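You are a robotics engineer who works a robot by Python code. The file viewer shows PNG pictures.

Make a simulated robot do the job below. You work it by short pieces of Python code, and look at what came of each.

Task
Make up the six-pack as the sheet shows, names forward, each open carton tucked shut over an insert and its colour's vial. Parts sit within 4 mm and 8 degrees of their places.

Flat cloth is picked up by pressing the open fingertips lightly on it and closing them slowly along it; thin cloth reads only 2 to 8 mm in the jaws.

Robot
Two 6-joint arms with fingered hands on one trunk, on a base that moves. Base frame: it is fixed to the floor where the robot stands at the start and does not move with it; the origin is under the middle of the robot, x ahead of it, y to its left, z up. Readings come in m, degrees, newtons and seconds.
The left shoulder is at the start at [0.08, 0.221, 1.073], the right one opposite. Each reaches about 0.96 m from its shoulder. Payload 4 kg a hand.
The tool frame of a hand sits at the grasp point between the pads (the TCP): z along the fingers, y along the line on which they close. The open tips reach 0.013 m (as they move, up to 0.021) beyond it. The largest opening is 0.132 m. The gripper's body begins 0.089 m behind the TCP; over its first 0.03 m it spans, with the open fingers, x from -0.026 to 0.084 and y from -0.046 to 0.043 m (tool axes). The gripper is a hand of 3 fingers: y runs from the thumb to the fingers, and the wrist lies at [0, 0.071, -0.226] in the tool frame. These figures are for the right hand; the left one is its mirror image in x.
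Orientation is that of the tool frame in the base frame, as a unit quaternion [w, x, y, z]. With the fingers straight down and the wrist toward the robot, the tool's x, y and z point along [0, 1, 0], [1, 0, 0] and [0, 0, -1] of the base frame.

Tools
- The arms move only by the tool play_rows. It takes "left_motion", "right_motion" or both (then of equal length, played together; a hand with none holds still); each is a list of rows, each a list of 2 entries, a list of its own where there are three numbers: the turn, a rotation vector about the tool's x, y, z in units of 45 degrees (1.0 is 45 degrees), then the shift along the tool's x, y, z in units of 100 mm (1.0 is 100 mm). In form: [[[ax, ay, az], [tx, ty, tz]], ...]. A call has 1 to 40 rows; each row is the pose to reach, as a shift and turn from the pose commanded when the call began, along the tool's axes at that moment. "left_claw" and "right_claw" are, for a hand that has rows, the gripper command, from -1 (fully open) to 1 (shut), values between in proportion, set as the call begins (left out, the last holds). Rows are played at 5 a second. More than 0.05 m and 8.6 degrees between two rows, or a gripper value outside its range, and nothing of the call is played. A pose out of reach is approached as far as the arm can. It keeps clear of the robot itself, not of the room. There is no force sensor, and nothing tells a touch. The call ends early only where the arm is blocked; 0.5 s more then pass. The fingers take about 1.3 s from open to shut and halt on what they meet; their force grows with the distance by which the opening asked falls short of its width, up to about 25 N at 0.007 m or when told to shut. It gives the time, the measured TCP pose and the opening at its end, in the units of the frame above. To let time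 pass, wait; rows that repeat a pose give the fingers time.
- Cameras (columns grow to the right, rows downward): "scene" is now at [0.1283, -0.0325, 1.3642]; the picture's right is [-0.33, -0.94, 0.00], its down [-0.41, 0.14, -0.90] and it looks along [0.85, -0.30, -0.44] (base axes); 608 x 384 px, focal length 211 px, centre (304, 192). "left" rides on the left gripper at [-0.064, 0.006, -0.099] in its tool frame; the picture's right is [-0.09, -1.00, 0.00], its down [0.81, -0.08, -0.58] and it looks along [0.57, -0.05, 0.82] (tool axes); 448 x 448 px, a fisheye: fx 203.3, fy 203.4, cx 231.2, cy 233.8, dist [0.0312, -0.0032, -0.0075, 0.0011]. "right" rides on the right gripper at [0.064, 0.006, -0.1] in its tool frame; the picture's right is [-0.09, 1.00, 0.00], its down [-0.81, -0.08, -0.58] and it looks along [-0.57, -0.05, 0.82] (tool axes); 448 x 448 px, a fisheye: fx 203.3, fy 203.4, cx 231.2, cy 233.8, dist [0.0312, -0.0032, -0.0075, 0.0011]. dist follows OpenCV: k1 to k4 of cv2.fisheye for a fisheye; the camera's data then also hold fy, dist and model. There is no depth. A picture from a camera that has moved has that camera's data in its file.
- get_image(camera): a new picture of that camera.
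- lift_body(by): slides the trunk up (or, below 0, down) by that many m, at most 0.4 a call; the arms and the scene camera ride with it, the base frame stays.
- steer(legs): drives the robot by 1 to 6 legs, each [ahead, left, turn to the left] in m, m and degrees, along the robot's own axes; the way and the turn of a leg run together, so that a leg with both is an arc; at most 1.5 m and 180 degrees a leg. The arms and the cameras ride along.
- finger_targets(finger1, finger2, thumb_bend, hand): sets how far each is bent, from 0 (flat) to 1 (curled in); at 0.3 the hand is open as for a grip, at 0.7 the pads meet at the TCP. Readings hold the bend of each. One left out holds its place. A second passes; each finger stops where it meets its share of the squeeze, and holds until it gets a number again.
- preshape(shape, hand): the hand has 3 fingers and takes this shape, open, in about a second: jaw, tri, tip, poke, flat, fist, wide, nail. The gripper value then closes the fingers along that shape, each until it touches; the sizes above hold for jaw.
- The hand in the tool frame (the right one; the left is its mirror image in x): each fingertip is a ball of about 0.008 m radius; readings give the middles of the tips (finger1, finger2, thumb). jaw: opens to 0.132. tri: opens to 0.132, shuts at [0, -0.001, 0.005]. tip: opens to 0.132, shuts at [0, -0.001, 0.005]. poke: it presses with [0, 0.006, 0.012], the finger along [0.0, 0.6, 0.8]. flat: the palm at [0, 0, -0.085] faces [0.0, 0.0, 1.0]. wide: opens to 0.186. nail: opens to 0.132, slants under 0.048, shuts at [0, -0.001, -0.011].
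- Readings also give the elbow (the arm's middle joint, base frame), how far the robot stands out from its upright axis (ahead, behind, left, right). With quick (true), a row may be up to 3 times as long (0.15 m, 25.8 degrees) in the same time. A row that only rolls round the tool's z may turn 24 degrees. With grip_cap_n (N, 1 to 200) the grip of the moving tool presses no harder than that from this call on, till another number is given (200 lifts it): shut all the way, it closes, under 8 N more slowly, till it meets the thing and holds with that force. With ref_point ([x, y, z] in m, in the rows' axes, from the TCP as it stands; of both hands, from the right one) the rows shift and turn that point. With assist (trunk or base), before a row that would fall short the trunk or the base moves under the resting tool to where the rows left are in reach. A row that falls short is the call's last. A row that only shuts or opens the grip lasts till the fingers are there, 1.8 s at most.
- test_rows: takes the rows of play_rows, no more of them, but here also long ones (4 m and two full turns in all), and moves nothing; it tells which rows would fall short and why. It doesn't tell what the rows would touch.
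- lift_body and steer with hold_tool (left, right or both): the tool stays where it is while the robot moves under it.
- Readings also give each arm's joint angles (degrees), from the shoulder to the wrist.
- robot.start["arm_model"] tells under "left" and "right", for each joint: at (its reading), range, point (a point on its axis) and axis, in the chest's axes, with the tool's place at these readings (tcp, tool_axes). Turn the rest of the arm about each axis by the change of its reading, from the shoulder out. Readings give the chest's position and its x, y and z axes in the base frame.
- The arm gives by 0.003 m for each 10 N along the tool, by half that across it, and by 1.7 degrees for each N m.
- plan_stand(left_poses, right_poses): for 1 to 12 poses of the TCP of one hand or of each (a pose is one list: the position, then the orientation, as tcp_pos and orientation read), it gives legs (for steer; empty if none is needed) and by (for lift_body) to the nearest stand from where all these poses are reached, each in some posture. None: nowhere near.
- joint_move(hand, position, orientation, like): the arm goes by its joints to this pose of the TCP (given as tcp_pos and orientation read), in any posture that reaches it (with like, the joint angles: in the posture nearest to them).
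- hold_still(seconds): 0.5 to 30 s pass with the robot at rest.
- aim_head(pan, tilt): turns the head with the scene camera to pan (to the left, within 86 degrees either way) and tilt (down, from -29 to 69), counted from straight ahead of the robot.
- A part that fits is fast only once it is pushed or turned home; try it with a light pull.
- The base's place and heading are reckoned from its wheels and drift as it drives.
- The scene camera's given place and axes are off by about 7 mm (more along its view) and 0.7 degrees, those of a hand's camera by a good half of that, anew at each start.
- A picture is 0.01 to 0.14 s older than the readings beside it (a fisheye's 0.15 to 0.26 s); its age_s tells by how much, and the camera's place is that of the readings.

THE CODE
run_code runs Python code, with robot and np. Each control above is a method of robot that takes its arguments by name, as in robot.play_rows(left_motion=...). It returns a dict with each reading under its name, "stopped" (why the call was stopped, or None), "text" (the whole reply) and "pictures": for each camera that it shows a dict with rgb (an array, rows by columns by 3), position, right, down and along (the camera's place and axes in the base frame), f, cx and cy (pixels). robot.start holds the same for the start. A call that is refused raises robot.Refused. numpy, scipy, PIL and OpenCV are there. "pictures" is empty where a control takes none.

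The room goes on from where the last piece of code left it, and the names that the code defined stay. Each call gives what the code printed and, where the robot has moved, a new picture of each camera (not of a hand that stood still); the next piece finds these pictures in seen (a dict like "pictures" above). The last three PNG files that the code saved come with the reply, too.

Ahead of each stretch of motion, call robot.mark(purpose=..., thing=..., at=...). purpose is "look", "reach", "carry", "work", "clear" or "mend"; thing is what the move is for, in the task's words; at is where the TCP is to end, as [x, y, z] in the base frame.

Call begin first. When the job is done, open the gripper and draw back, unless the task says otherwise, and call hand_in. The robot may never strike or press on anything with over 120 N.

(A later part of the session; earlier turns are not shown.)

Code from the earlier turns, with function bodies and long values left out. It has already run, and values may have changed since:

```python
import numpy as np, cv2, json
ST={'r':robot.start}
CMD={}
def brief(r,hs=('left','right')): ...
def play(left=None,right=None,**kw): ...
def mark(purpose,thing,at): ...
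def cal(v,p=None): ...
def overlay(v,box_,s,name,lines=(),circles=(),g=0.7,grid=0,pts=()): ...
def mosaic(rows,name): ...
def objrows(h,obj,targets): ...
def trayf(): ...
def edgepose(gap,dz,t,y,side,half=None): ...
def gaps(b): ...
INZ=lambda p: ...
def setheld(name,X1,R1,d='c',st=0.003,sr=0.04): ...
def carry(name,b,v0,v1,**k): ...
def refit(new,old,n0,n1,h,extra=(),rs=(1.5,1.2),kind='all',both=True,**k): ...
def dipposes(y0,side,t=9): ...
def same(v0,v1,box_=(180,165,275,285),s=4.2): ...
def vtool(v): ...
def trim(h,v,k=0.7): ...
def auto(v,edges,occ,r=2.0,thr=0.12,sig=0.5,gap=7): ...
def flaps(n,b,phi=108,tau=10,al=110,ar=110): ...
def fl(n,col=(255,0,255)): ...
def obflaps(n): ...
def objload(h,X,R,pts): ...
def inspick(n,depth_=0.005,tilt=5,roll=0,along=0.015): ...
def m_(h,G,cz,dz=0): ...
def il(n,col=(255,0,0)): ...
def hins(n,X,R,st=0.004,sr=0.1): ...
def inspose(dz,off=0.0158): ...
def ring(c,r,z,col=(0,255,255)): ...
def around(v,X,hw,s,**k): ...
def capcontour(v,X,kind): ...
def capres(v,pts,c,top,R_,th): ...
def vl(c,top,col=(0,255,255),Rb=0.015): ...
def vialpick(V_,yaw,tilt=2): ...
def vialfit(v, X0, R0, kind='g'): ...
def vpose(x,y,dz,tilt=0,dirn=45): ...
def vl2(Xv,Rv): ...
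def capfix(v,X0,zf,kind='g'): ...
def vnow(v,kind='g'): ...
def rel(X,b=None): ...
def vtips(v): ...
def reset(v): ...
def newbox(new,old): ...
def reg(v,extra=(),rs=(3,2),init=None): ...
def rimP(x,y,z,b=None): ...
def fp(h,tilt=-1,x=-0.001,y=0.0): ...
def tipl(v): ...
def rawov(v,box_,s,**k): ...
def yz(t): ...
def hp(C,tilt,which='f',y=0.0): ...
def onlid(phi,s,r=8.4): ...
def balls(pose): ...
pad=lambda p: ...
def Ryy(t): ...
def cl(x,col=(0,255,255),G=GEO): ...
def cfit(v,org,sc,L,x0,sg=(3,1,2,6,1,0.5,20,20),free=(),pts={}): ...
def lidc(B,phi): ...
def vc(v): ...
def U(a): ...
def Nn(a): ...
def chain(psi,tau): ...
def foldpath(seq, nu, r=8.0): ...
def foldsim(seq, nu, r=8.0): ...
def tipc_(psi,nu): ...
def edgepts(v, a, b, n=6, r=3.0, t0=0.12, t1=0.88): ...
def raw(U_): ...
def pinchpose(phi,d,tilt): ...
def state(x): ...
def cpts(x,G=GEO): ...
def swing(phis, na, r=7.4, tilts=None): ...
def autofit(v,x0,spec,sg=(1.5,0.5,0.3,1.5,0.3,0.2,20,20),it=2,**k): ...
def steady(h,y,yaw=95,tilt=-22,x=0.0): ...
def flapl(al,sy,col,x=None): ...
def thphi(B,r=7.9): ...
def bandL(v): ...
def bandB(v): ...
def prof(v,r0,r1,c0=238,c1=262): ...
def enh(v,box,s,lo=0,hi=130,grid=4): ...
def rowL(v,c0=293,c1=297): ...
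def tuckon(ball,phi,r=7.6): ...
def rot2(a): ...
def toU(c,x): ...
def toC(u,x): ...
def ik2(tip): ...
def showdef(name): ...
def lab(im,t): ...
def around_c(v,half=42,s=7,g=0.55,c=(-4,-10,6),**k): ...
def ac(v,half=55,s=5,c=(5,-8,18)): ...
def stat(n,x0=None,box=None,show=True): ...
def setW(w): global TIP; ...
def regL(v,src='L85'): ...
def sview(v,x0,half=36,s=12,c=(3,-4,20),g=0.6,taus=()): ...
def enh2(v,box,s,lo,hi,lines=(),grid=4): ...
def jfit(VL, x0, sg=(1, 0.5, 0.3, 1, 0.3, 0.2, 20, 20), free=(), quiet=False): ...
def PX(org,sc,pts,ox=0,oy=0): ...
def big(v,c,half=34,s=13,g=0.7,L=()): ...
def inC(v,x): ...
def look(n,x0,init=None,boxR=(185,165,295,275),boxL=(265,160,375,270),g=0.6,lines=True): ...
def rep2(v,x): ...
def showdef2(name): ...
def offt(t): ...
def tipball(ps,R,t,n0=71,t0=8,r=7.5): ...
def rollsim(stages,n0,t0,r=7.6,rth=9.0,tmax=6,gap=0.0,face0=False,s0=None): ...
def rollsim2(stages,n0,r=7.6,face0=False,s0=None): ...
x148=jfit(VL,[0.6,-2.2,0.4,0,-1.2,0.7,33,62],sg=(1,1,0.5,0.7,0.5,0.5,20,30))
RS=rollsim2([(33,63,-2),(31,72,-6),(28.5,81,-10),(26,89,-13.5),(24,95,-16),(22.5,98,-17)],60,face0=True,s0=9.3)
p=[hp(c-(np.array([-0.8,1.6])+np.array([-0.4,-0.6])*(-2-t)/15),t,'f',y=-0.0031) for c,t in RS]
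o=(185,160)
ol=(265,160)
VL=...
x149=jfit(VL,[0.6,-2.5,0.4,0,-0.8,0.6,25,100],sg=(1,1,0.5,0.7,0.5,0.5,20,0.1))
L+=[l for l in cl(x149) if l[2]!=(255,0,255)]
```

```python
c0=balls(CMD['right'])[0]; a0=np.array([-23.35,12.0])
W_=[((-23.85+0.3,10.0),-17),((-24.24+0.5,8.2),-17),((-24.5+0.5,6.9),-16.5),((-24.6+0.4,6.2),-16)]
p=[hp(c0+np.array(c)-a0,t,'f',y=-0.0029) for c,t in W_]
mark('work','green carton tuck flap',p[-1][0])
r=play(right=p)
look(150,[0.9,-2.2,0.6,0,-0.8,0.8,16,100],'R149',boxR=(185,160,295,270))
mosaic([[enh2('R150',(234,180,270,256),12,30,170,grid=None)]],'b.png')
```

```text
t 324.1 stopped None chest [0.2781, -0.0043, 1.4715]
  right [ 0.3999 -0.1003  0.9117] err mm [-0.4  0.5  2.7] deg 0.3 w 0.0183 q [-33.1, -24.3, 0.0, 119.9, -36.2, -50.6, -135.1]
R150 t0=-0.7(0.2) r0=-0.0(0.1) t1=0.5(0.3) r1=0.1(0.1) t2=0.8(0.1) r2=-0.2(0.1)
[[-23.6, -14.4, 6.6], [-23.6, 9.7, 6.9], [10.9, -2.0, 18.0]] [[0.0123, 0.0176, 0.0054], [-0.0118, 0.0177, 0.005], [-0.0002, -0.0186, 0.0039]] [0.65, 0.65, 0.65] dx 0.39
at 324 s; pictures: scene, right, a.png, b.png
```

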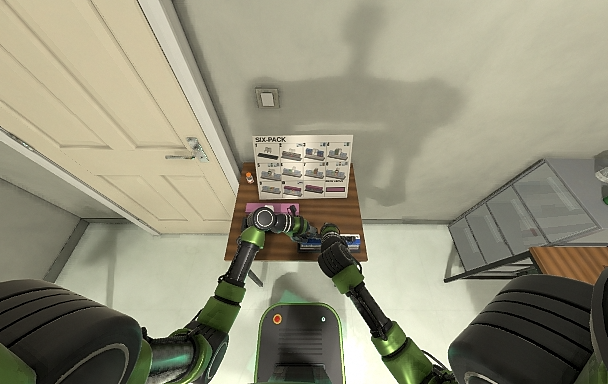

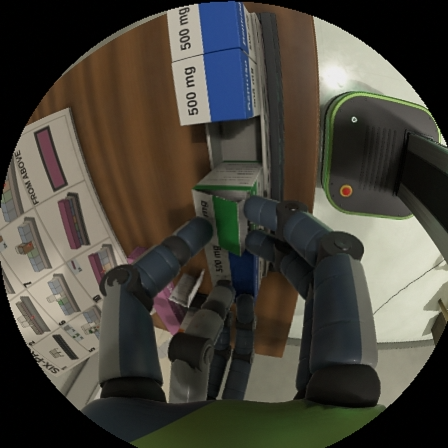

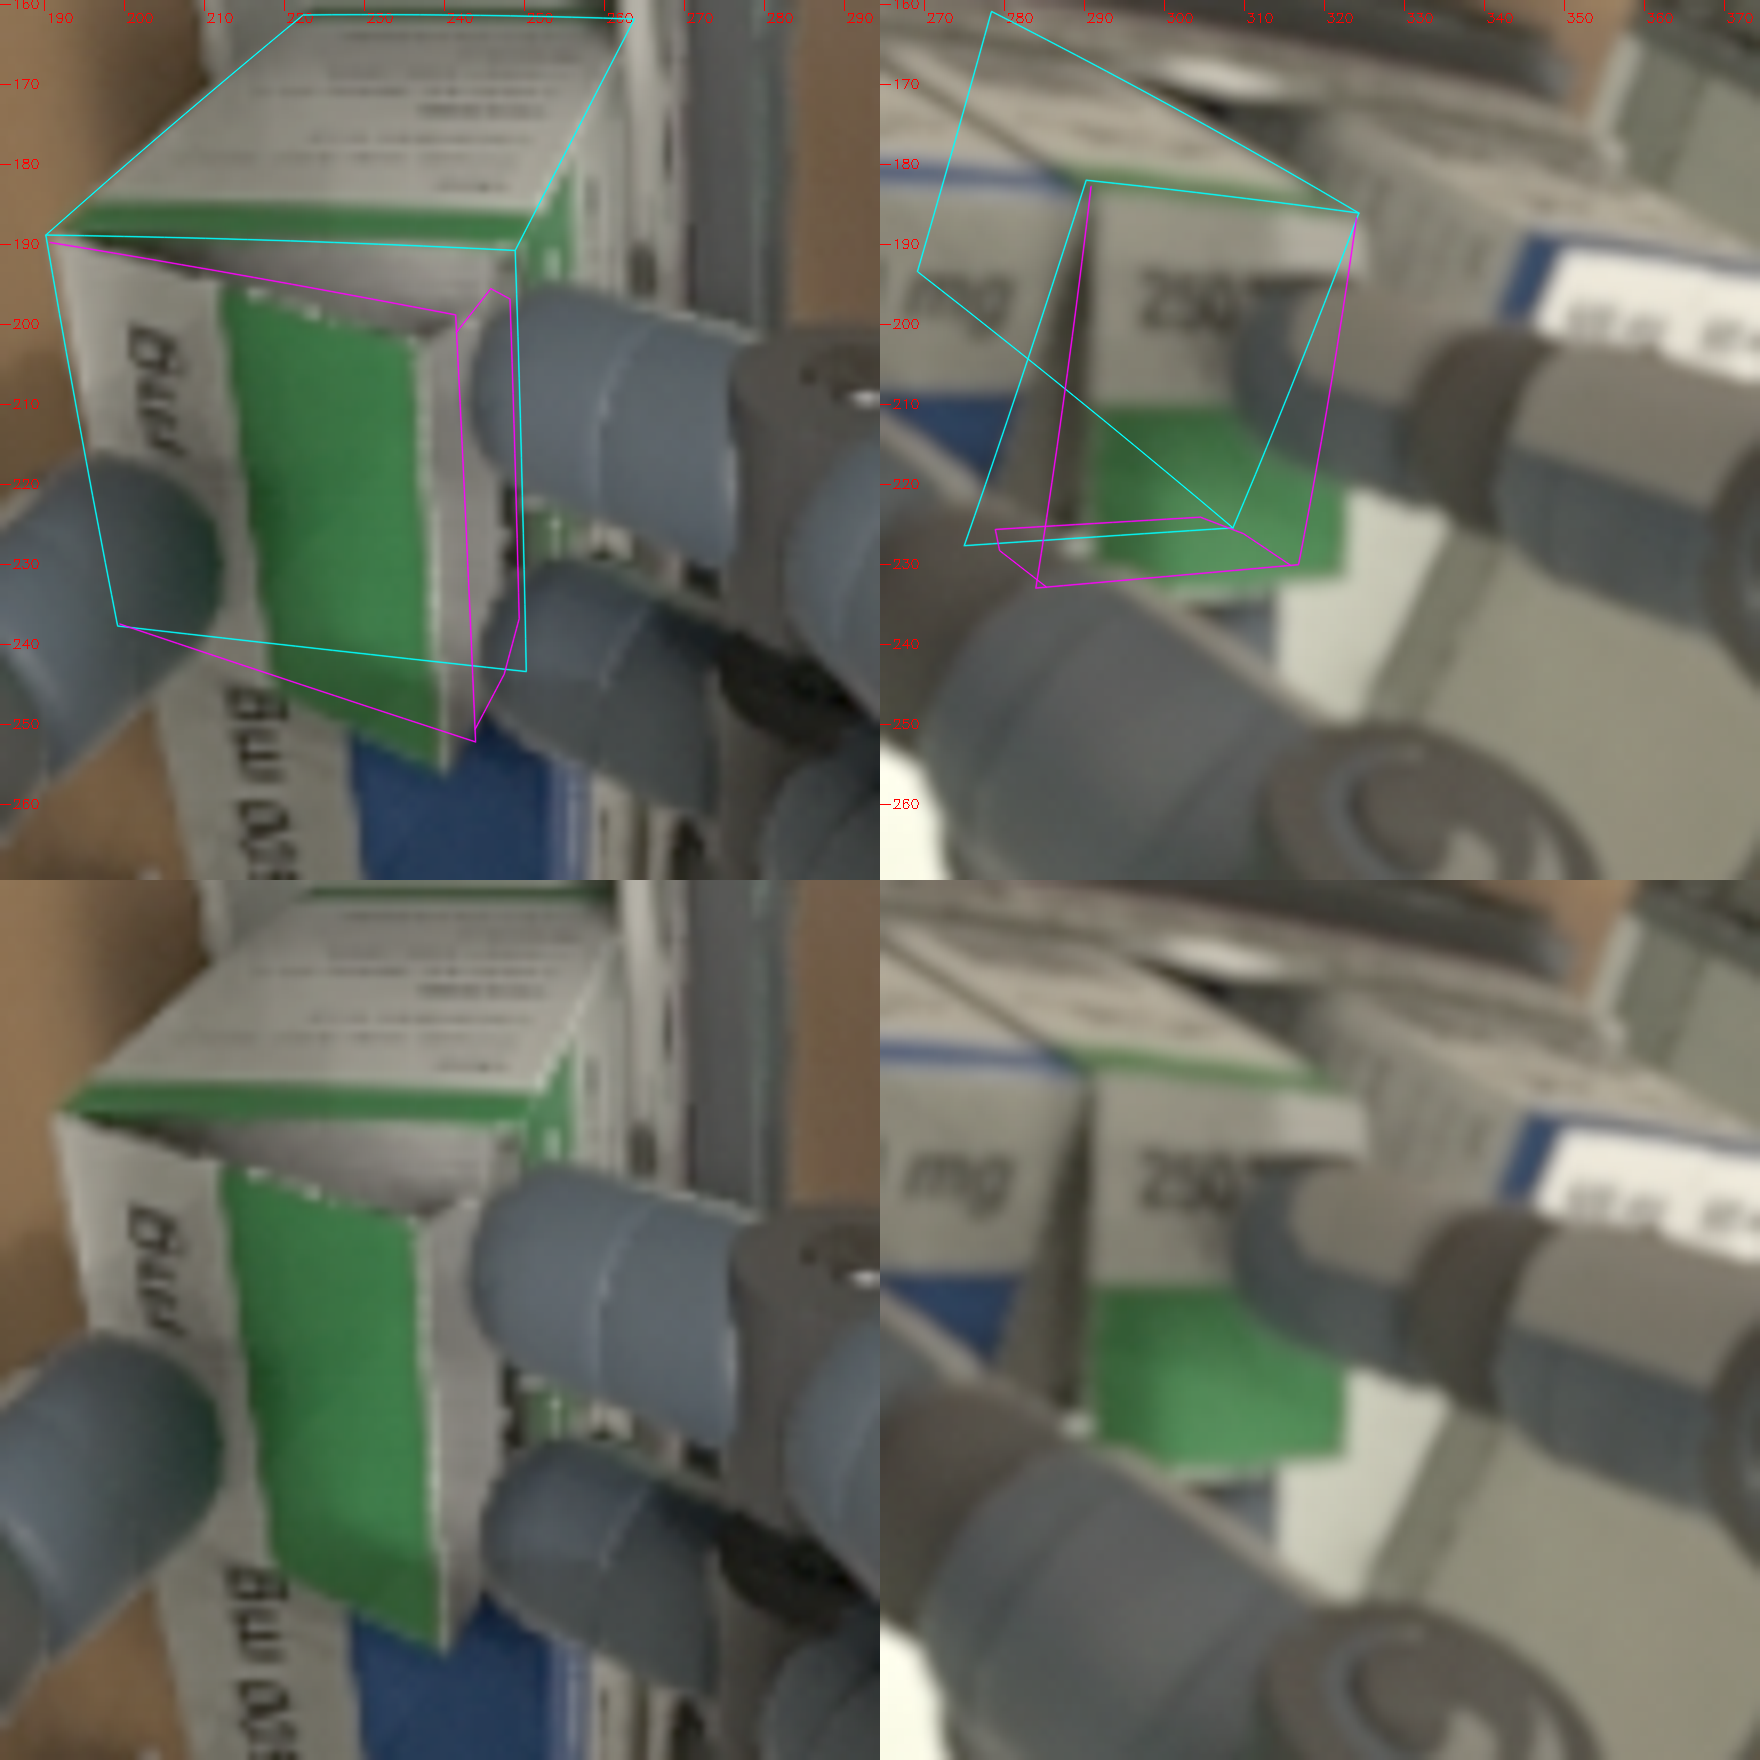

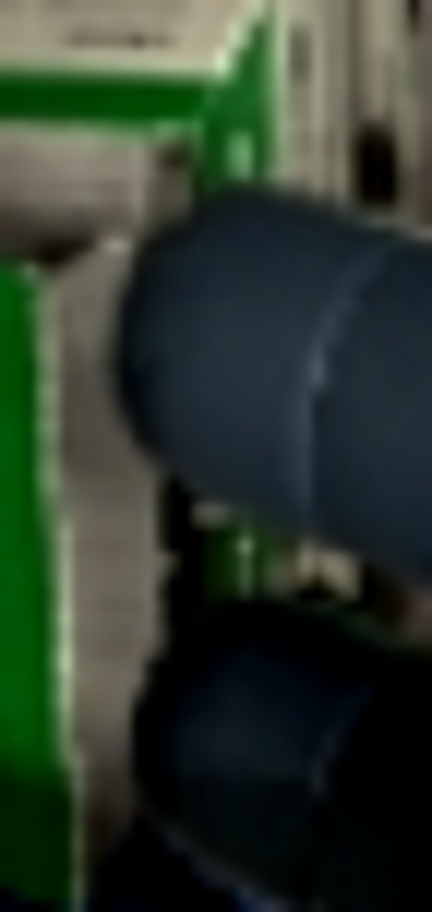

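```python
o=(185,160); ol=(265,160)
VL={'R150':{'BRT-FRT':PX(o,8,[(100,240),(300,242),(500,245)]),'hR-hL':PX(o,8,[(58,270),(78,370),(90,440)]),'eL-eR':PX(o,8,[(423,370),(433,560),(444,750)]),'hR-eR':PX(o,8,[(110,255),(250,293),(400,334)]),'hL-eL':PX(o,8,[(290,712),(370,745),(430,768)]),'FRT-FLT':PX(o,8,[(519,255),(520,285),(526,530)]),'tL-tR':PX(o,8,[(500,500),(501,550),(503,580)])},
    'L150':{'eL-eR':PX(ol,8,[(1180,588),(1260,582),(1330,576)],880),'hL-eL':PX(ol,8,[(1092,230),(1090,400),(1090,500)],880),'hR-hL':PX(ol,8,[(1130,195),(1330,218)],880),'hR-eR':PX(ol,8,[(1366,250),(1346,520),(1344,560)],880)}}
x150=jfit(VL,[0.4,-2.5,0.4,0,-0.8,0.6,25,100],sg=(1,1,0.5,0.7,0.5,0.5,20,20)); rep2('R150',x150)
VL={'R149':{'BRT-FRT':PX(o,8,[(130,217),(330,218),(530,222)]),'hR-hL':PX(o,8,[(102,270),(120,370),(133,440)]),'eL-eR':PX(o,8,[(447,330),(456,520),(468,720)]),'hR-eR':PX(o,8,[(150,232),(280,267),(420,308)]),'hL-eL':PX(o,8,[(310,675),(400,712),(455,736)]),'FRT-FLT':PX(o,8,[(552,240),(553,275)]),'tL-tR':PX((234,180),14,[(250,610),(250,650),(251,690)])},
    'L149':{'eL-eR':PX(ol,8,[(1180,588),(1260,581),(1330,574)],880),'hL-eL':PX(ol,8,[(1092,230),(1088,400),(1086,500)],880),'hR-hL':PX(ol,8,[(1130,195),(1330,218)],880),'hR-eR':PX(ol,8,[(1366,260),(1346,520),(1343,560)],880)}}
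x149=jfit(VL,[0.6,-2.5,0.4,0,-0.8,0.6,25,100],sg=(1,1,0.5,0.7,0.5,0.5,20,20)); rep2('R149',x149)
L=cl(x150)
for al,col in((0,(255,255,0)),(12,(0,255,0))): L+=flapl(al,-1,col,x150)
mosaic([[enh2('R149',(226,182,262,256),14,20,190,grid=None),enh2('R150',(224,184,260,258),14,20,190,grid=None),enh2('R150',(224,184,260,258),14,20,190,L,grid=None)]],'a.png')
print(balls(CMD['right']))
```

```text
dx=0.5(0.1) dy=-2.6(0.2) dz=0.9(0.2) pitch=-0.1(0.6) yaw=-0.7(0.3) roll=1.0(0.4) phi=23.9(0.6) tau=101.8(1.1) {'L150:eL-eR': [-1.0, -0.7, -0.5], 'L150:hR-eR': [-0.9, -0.4, -0.6]}
balls [[-23.9, -12.2, 6.0], [-24.4, 11.9, 5.8], [10.4, 1.0, 17.1]] E [-15.1  15.2] tip [-17.6   3.7] psi 5.4 tipdist [np.float64(6.7), np.float64(7.1)] along/normal [[10.9, 6.6], [11.2, 7.1]] thumb n 12.1
dx=0.6(0.1) dy=-2.2(0.2) dz=0.7(0.3) pitch=-0.7(0.7) yaw=-0.8(0.3) roll=1.0(0.4) phi=25.3(0.7) tau=97.5(1.2) {'R149:hL-eL': [1.1, 0.3, 0.1], 'L149:eL-eR': [-1.1, -0.9, -0.9], 'L149:hR-eR': [-1.1, -0.3, -0.3]}
balls [[-23.0, -12.9, 12.1], [-23.6, 11.2, 12.0], [11.1, 0.3, 23.5]] E [-14.8  16. ] tip [-18.4   4.8] psi 6.9 tipdist [np.float64(8.6), np.float64(8.9)] along/normal [[6.3, 6.6], [6.5, 7.2]] thumb n 17.8
[array([-23.9,   4.4]), array([ 9.8, 15.3])]
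at 324 s; pictures: a.png
```

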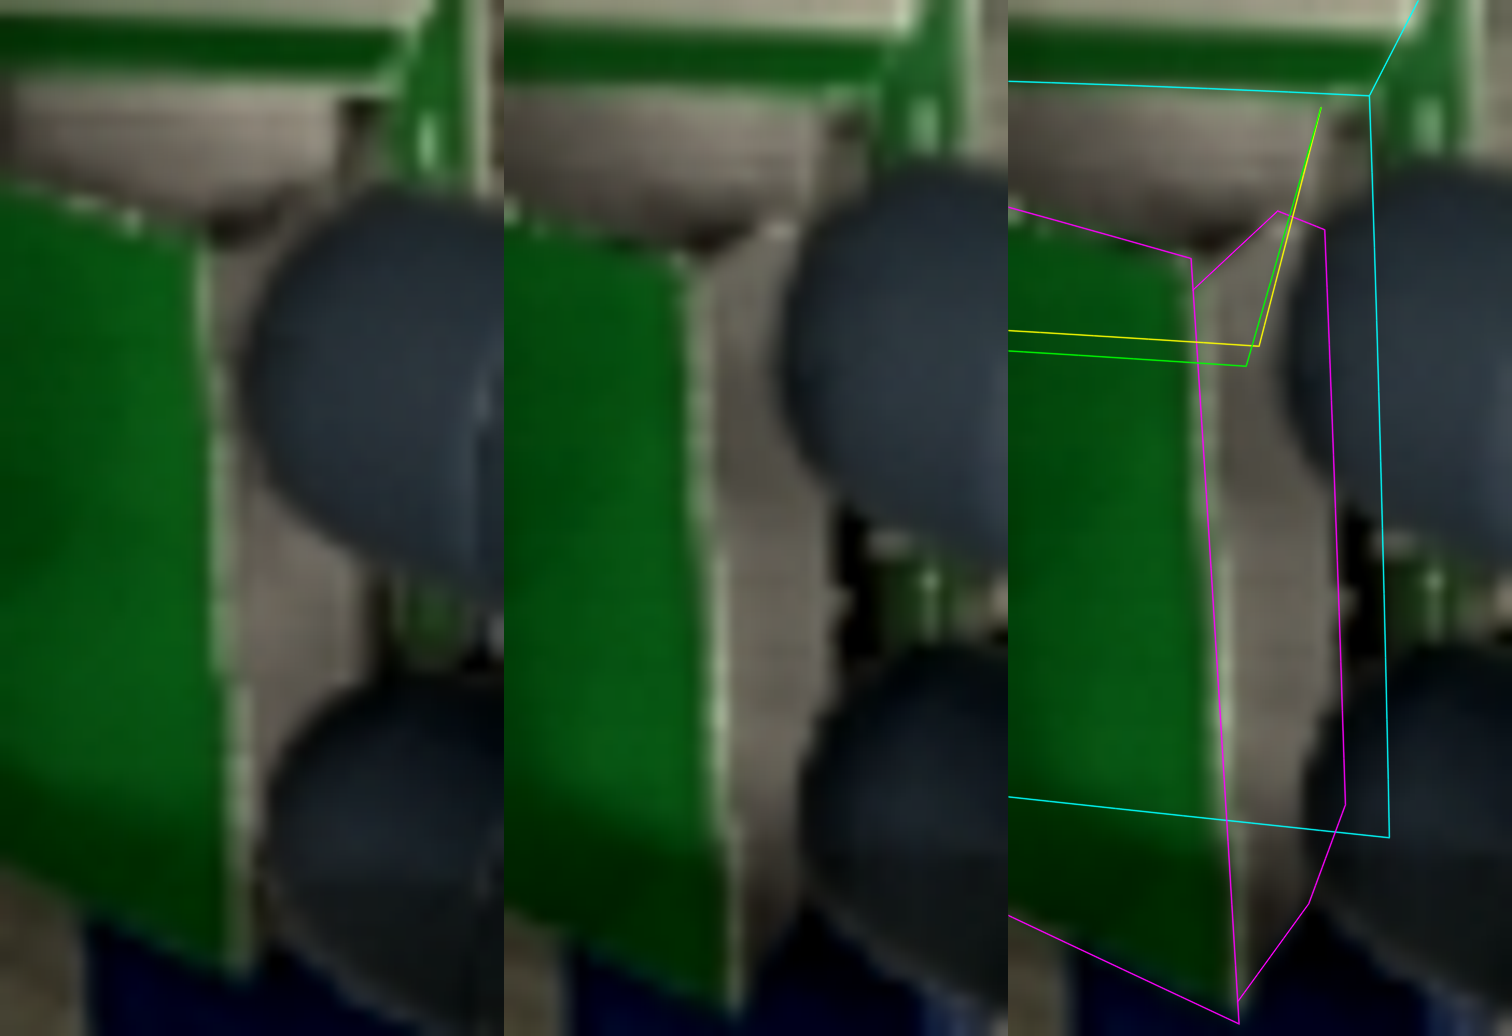

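```python
c0=balls(CMD['right'])[0]
p=[hp(c0+np.array(c),t,'f',y=-0.0029) for c,t in (((0,0),-14),((0,0),-12),((0,-0.2),-10.5),((0,-0.3),-9.7))]
mark('work','green carton lid',p[-1][0])
r=play(right=p)
look(151,[0.5,-2.5,0.7,0,-0.8,0.8,17,101],'R150',boxR=(180,160,290,270))
mosaic([[enh2('R151',(226,184,262,258),12,20,190,grid=None)]],'b.png')
```

```text
t 325.2 stopped None chest [0.2783, -0.0042, 1.4715]
  right [ 0.4009 -0.1021  0.9099] err mm [-0.3 -1.3  3. ] deg 0.3 w 0.0185 q [-30.1, -21.2, 0.0, 119.5, -27.8, -55.9, -143.0]
R151 t0=-1.0(0.2) r0=0.1(0.1) t1=0.7(0.2) r1=0.2(0.1) t2=0.8(0.1) r2=-0.3(0.1)
[[-22.9, -14.8, 6.1], [-23.0, 9.3, 6.3], [12.5, -2.4, 13.7]] [[0.0123, 0.0176, 0.0054], [-0.0118, 0.0177, 0.005], [-0.0002, -0.0186, 0.0039]] [0.65, 0.65, 0.64] dx 0.74
at 325 s; pictures: scene, right, a.png, b.png
```

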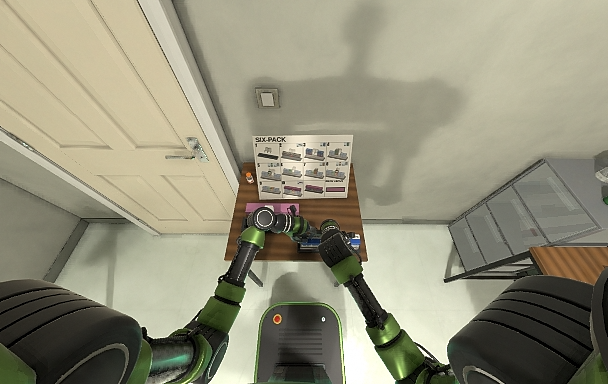

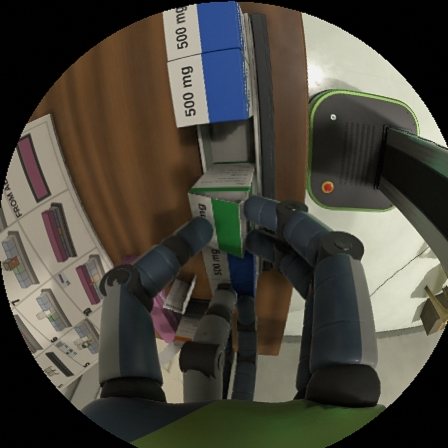

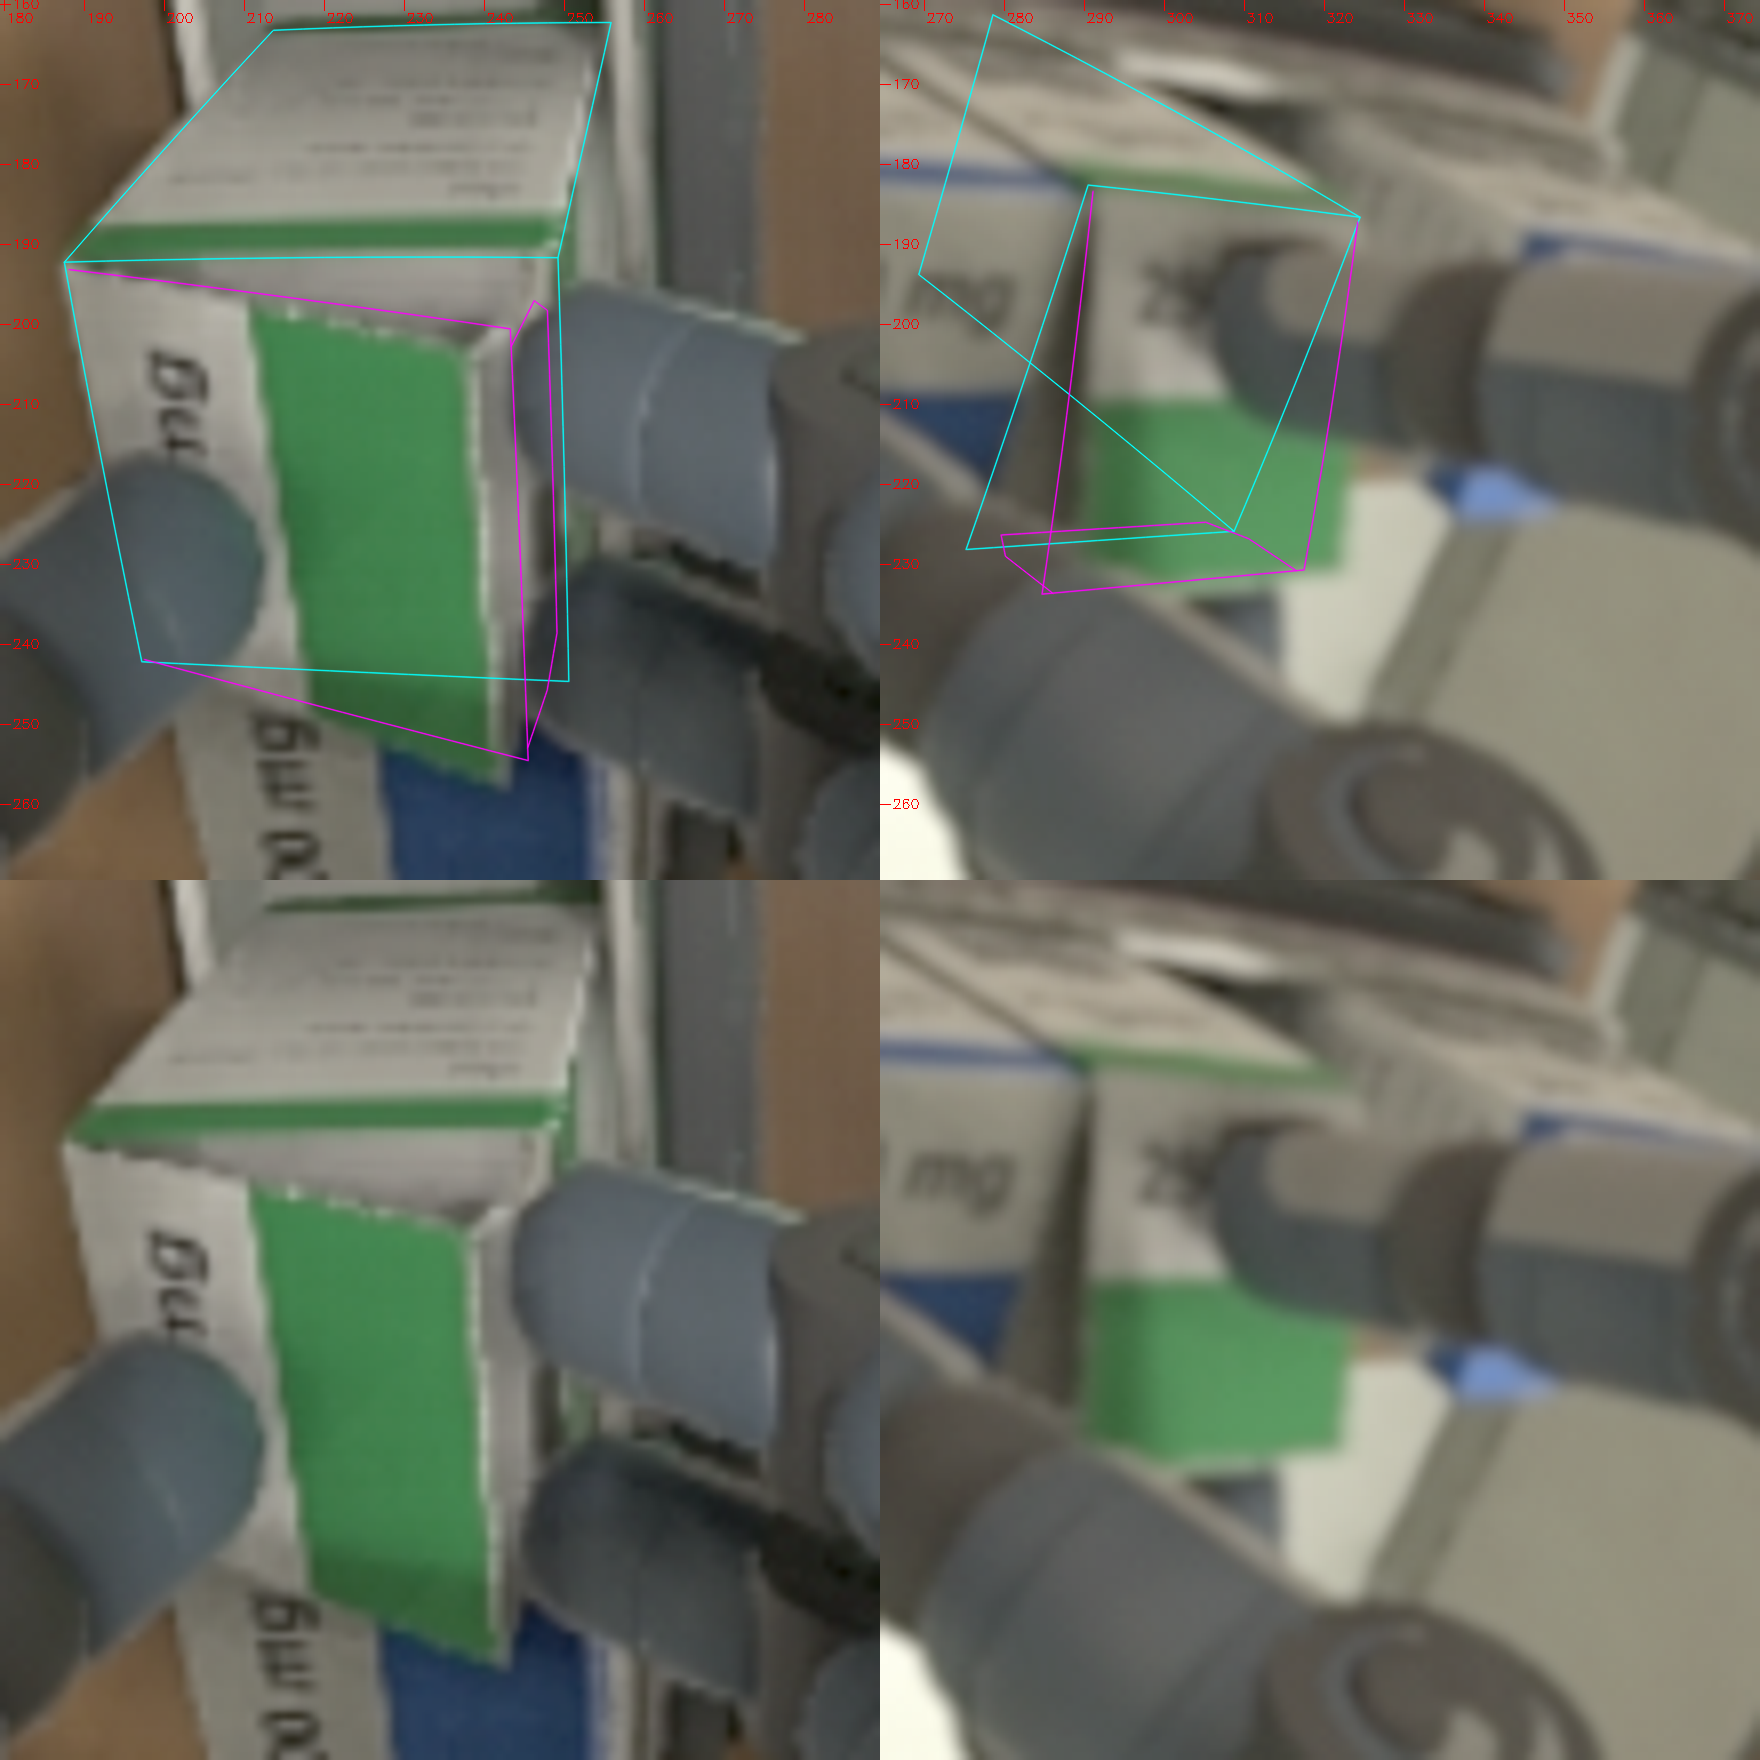

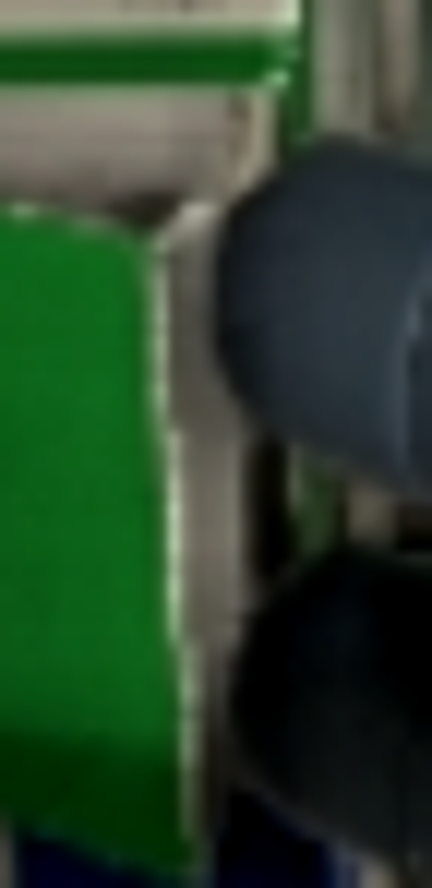

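```python
c0=balls(CMD['right'])[0]
p=[hp(c0+np.array(c),t,'f',y=-0.0025) for c,t in (((-0.3,-0.3),-8.7),((-0.55,-0.6),-7.7),((-0.8,-0.8),-6.8))]
for q in p: print(balls(q))
mark('work','green carton lid',p[-1][0])
r=play(right=p)
look(152,[0.5,-2.5,0.7,0,-0.8,0.8,14,101],'R151',boxR=(180,160,290,270))
mosaic([[enh2('R152',(226,184,262,258),12,20,190,grid=None)]],'b.png')
```

```text
[array([-24.2,   3.8]), array([10.6, 10.3])]
[array([-24.5,   3.5]), array([10.5,  9.4])]
[array([-24.7,   3.3]), array([10.3,  8.7])]
t 326.5 stopped None chest [0.2781, -0.0043, 1.4715]
  right [ 0.4002 -0.1     0.9098] err mm [-0.6  0.4  4.5] deg 0.4 w 0.0186 q [-29.1, -19.8, 0.0, 119.2, -24.9, -58.6, -145.6]
R152 t0=-1.1(0.2) r0=0.1(0.1) t1=-0.2(0.3) r1=0.0(0.1) t2=0.2(0.2) r2=-0.2(0.1)
[[-24.2, -14.1, 6.1], [-24.2, 10.0, 6.5], [12.1, -1.7, 12.0]] [[0.0123, 0.0176, 0.0054], [-0.0118, 0.0177, 0.005], [-0.0002, -0.0191, 0.0041]] [0.64, 0.64, 0.64] dx 0.6
at 327 s; pictures: scene, a.png, b.png
```

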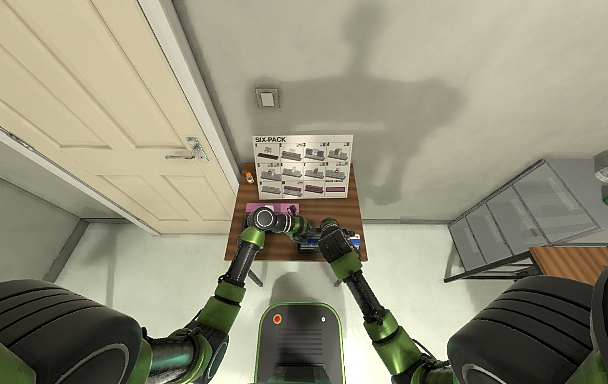

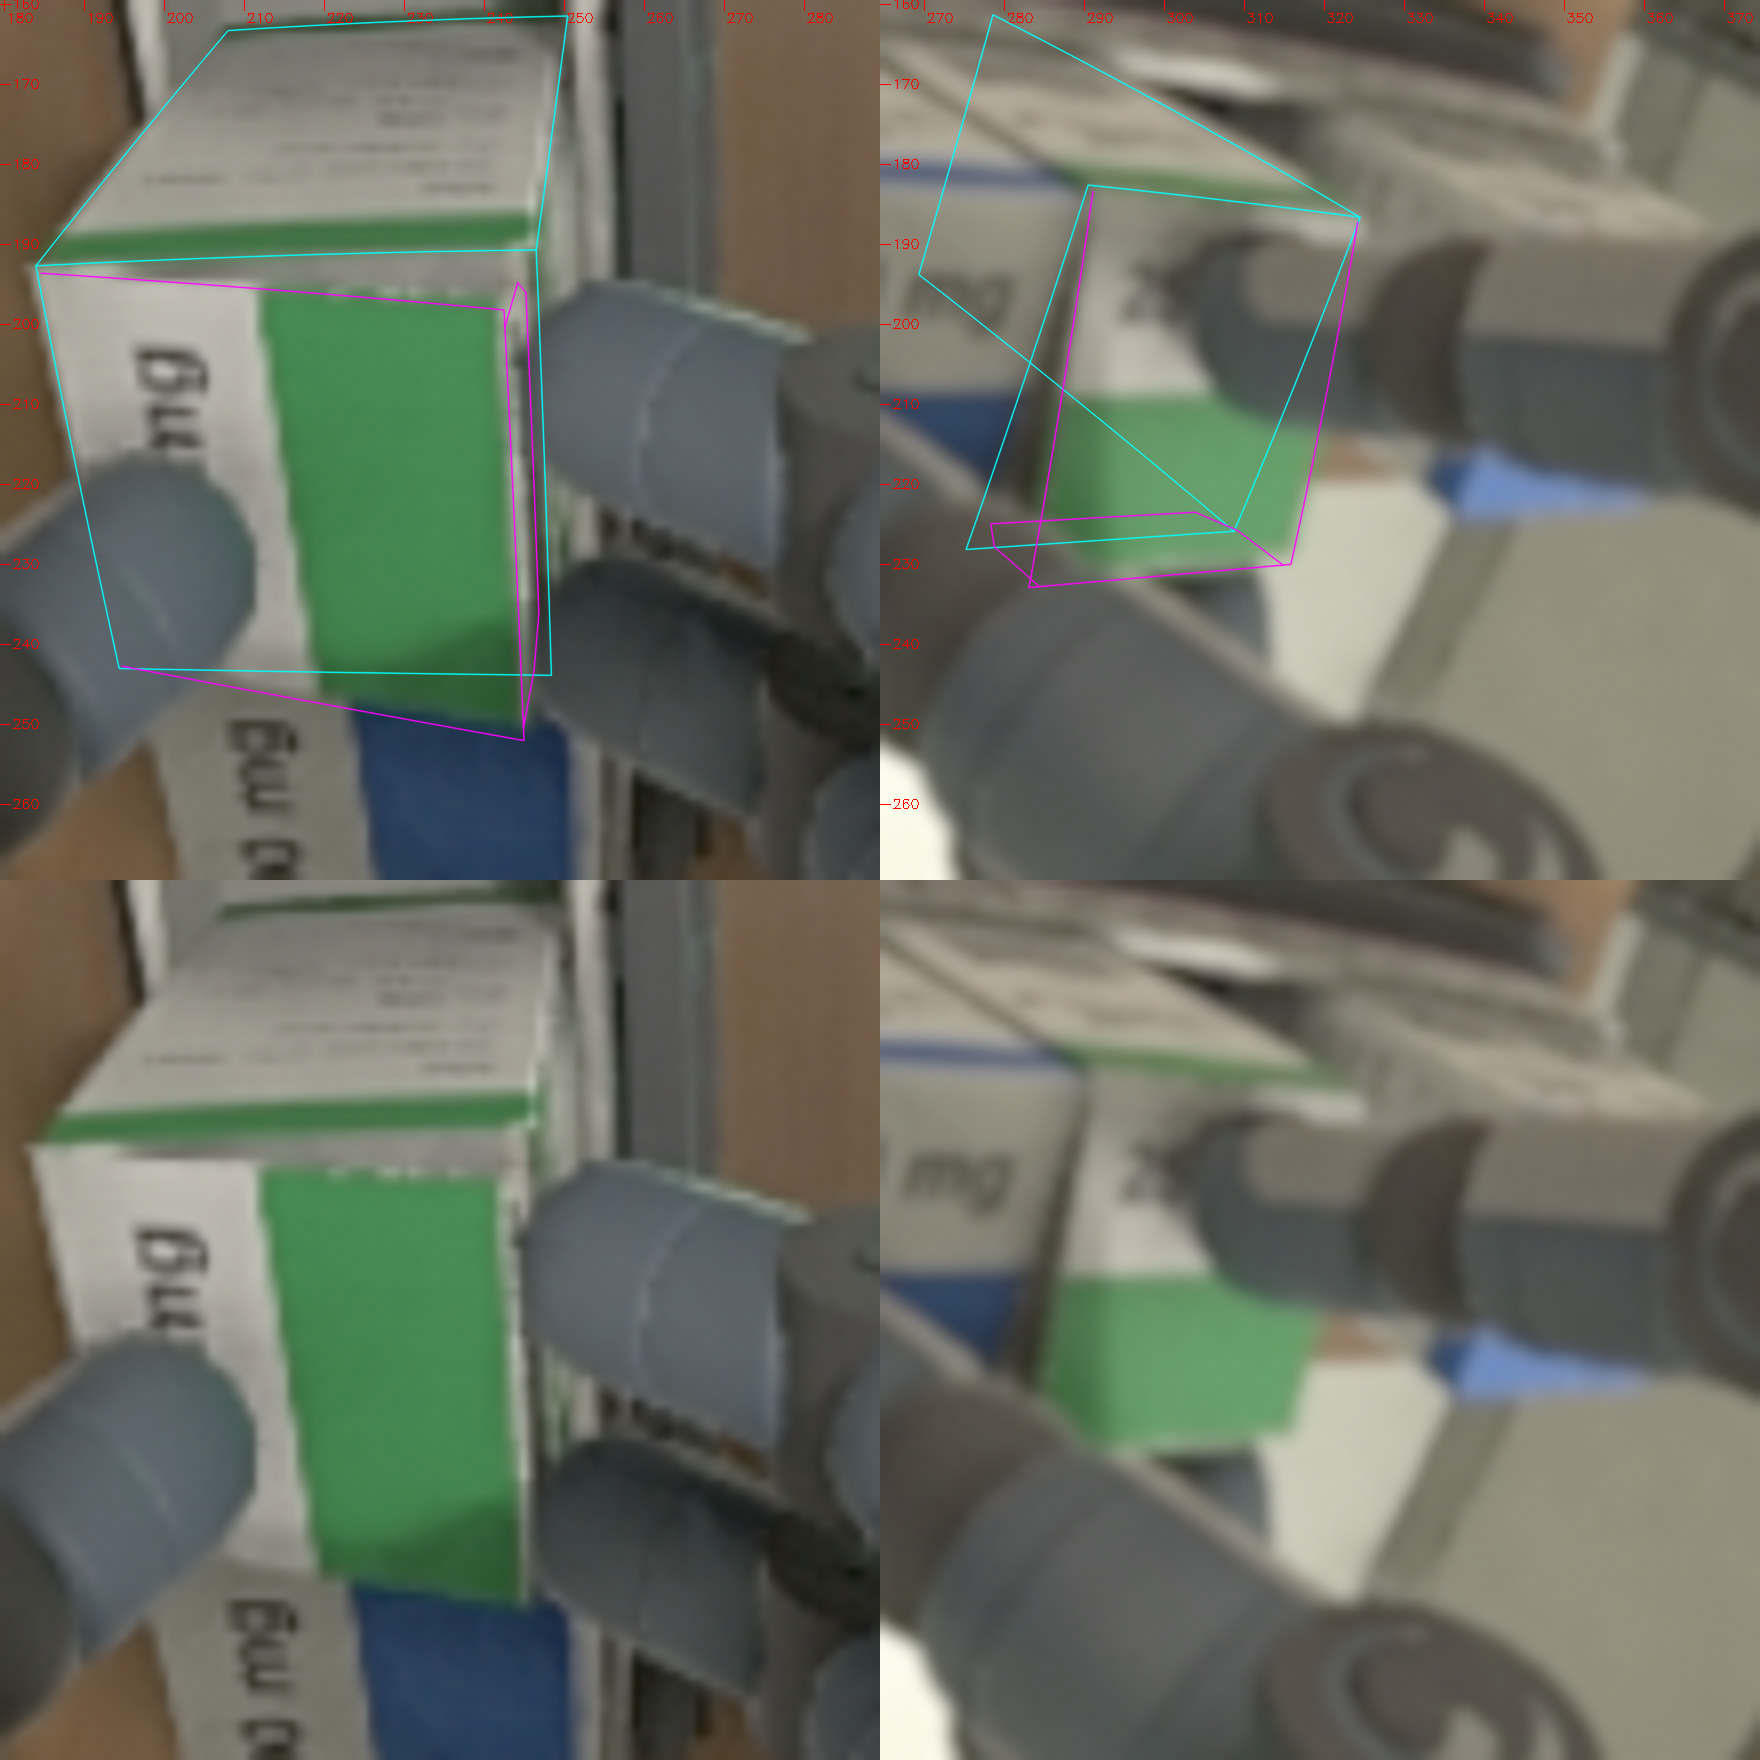

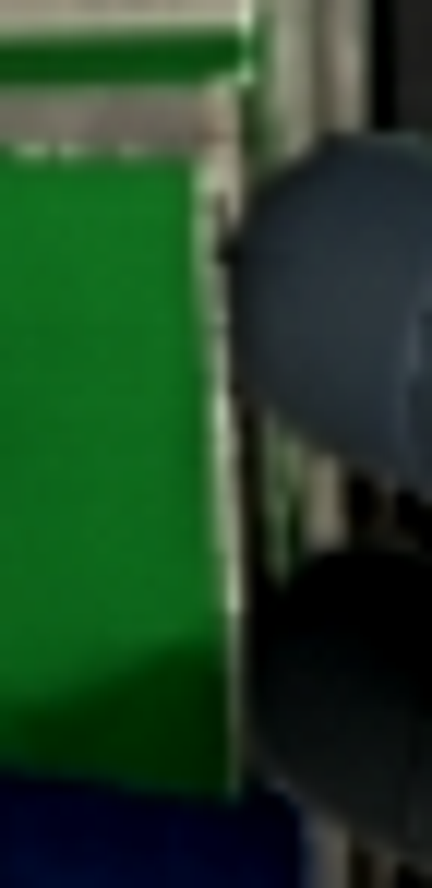

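```python
mark('work','green carton lid',CMD['right'][0])
r=robot.finger_targets(finger1=0.61,finger2=0.61,hand='right'); ST['r']=r; brief(r,['right'])
look(153,[0.5,-2.5,0.7,0,-0.8,0.8,8,101],'R152',boxR=(175,160,285,270))
mosaic([[enh2('R152',(232,184,258,258),13,20,190,grid=None),enh2('R153',(232,184,258,258),13,20,190,grid=None)]],'b.png')
```

```text
t 327.6 stopped None chest [0.2782, -0.0043, 1.4715]
  right [ 0.4009 -0.1005  0.9083] err mm [ 0.1 -0.1  3. ] deg 0.2 w 0.0282 q [-29.0, -19.7, 0.0, 119.1, -24.6, -58.9, -145.9]
R153 t0=-1.2(0.2) r0=0.1(0.1) t1=0.7(0.3) r1=0.3(0.1) t2=1.5(0.1) r2=-0.1(0.1)
[[-29.7, -13.2, 4.5], [-29.9, 10.5, 5.0], [11.7, -1.8, 10.3]] [[0.0113, 0.0227, 0.005], [-0.0124, 0.0229, 0.0044], [-0.0002, -0.0191, 0.0041]] [0.61, 0.61, 0.64] dx 0.46
at 328 s; pictures: scene, right, a.png, b.png
```

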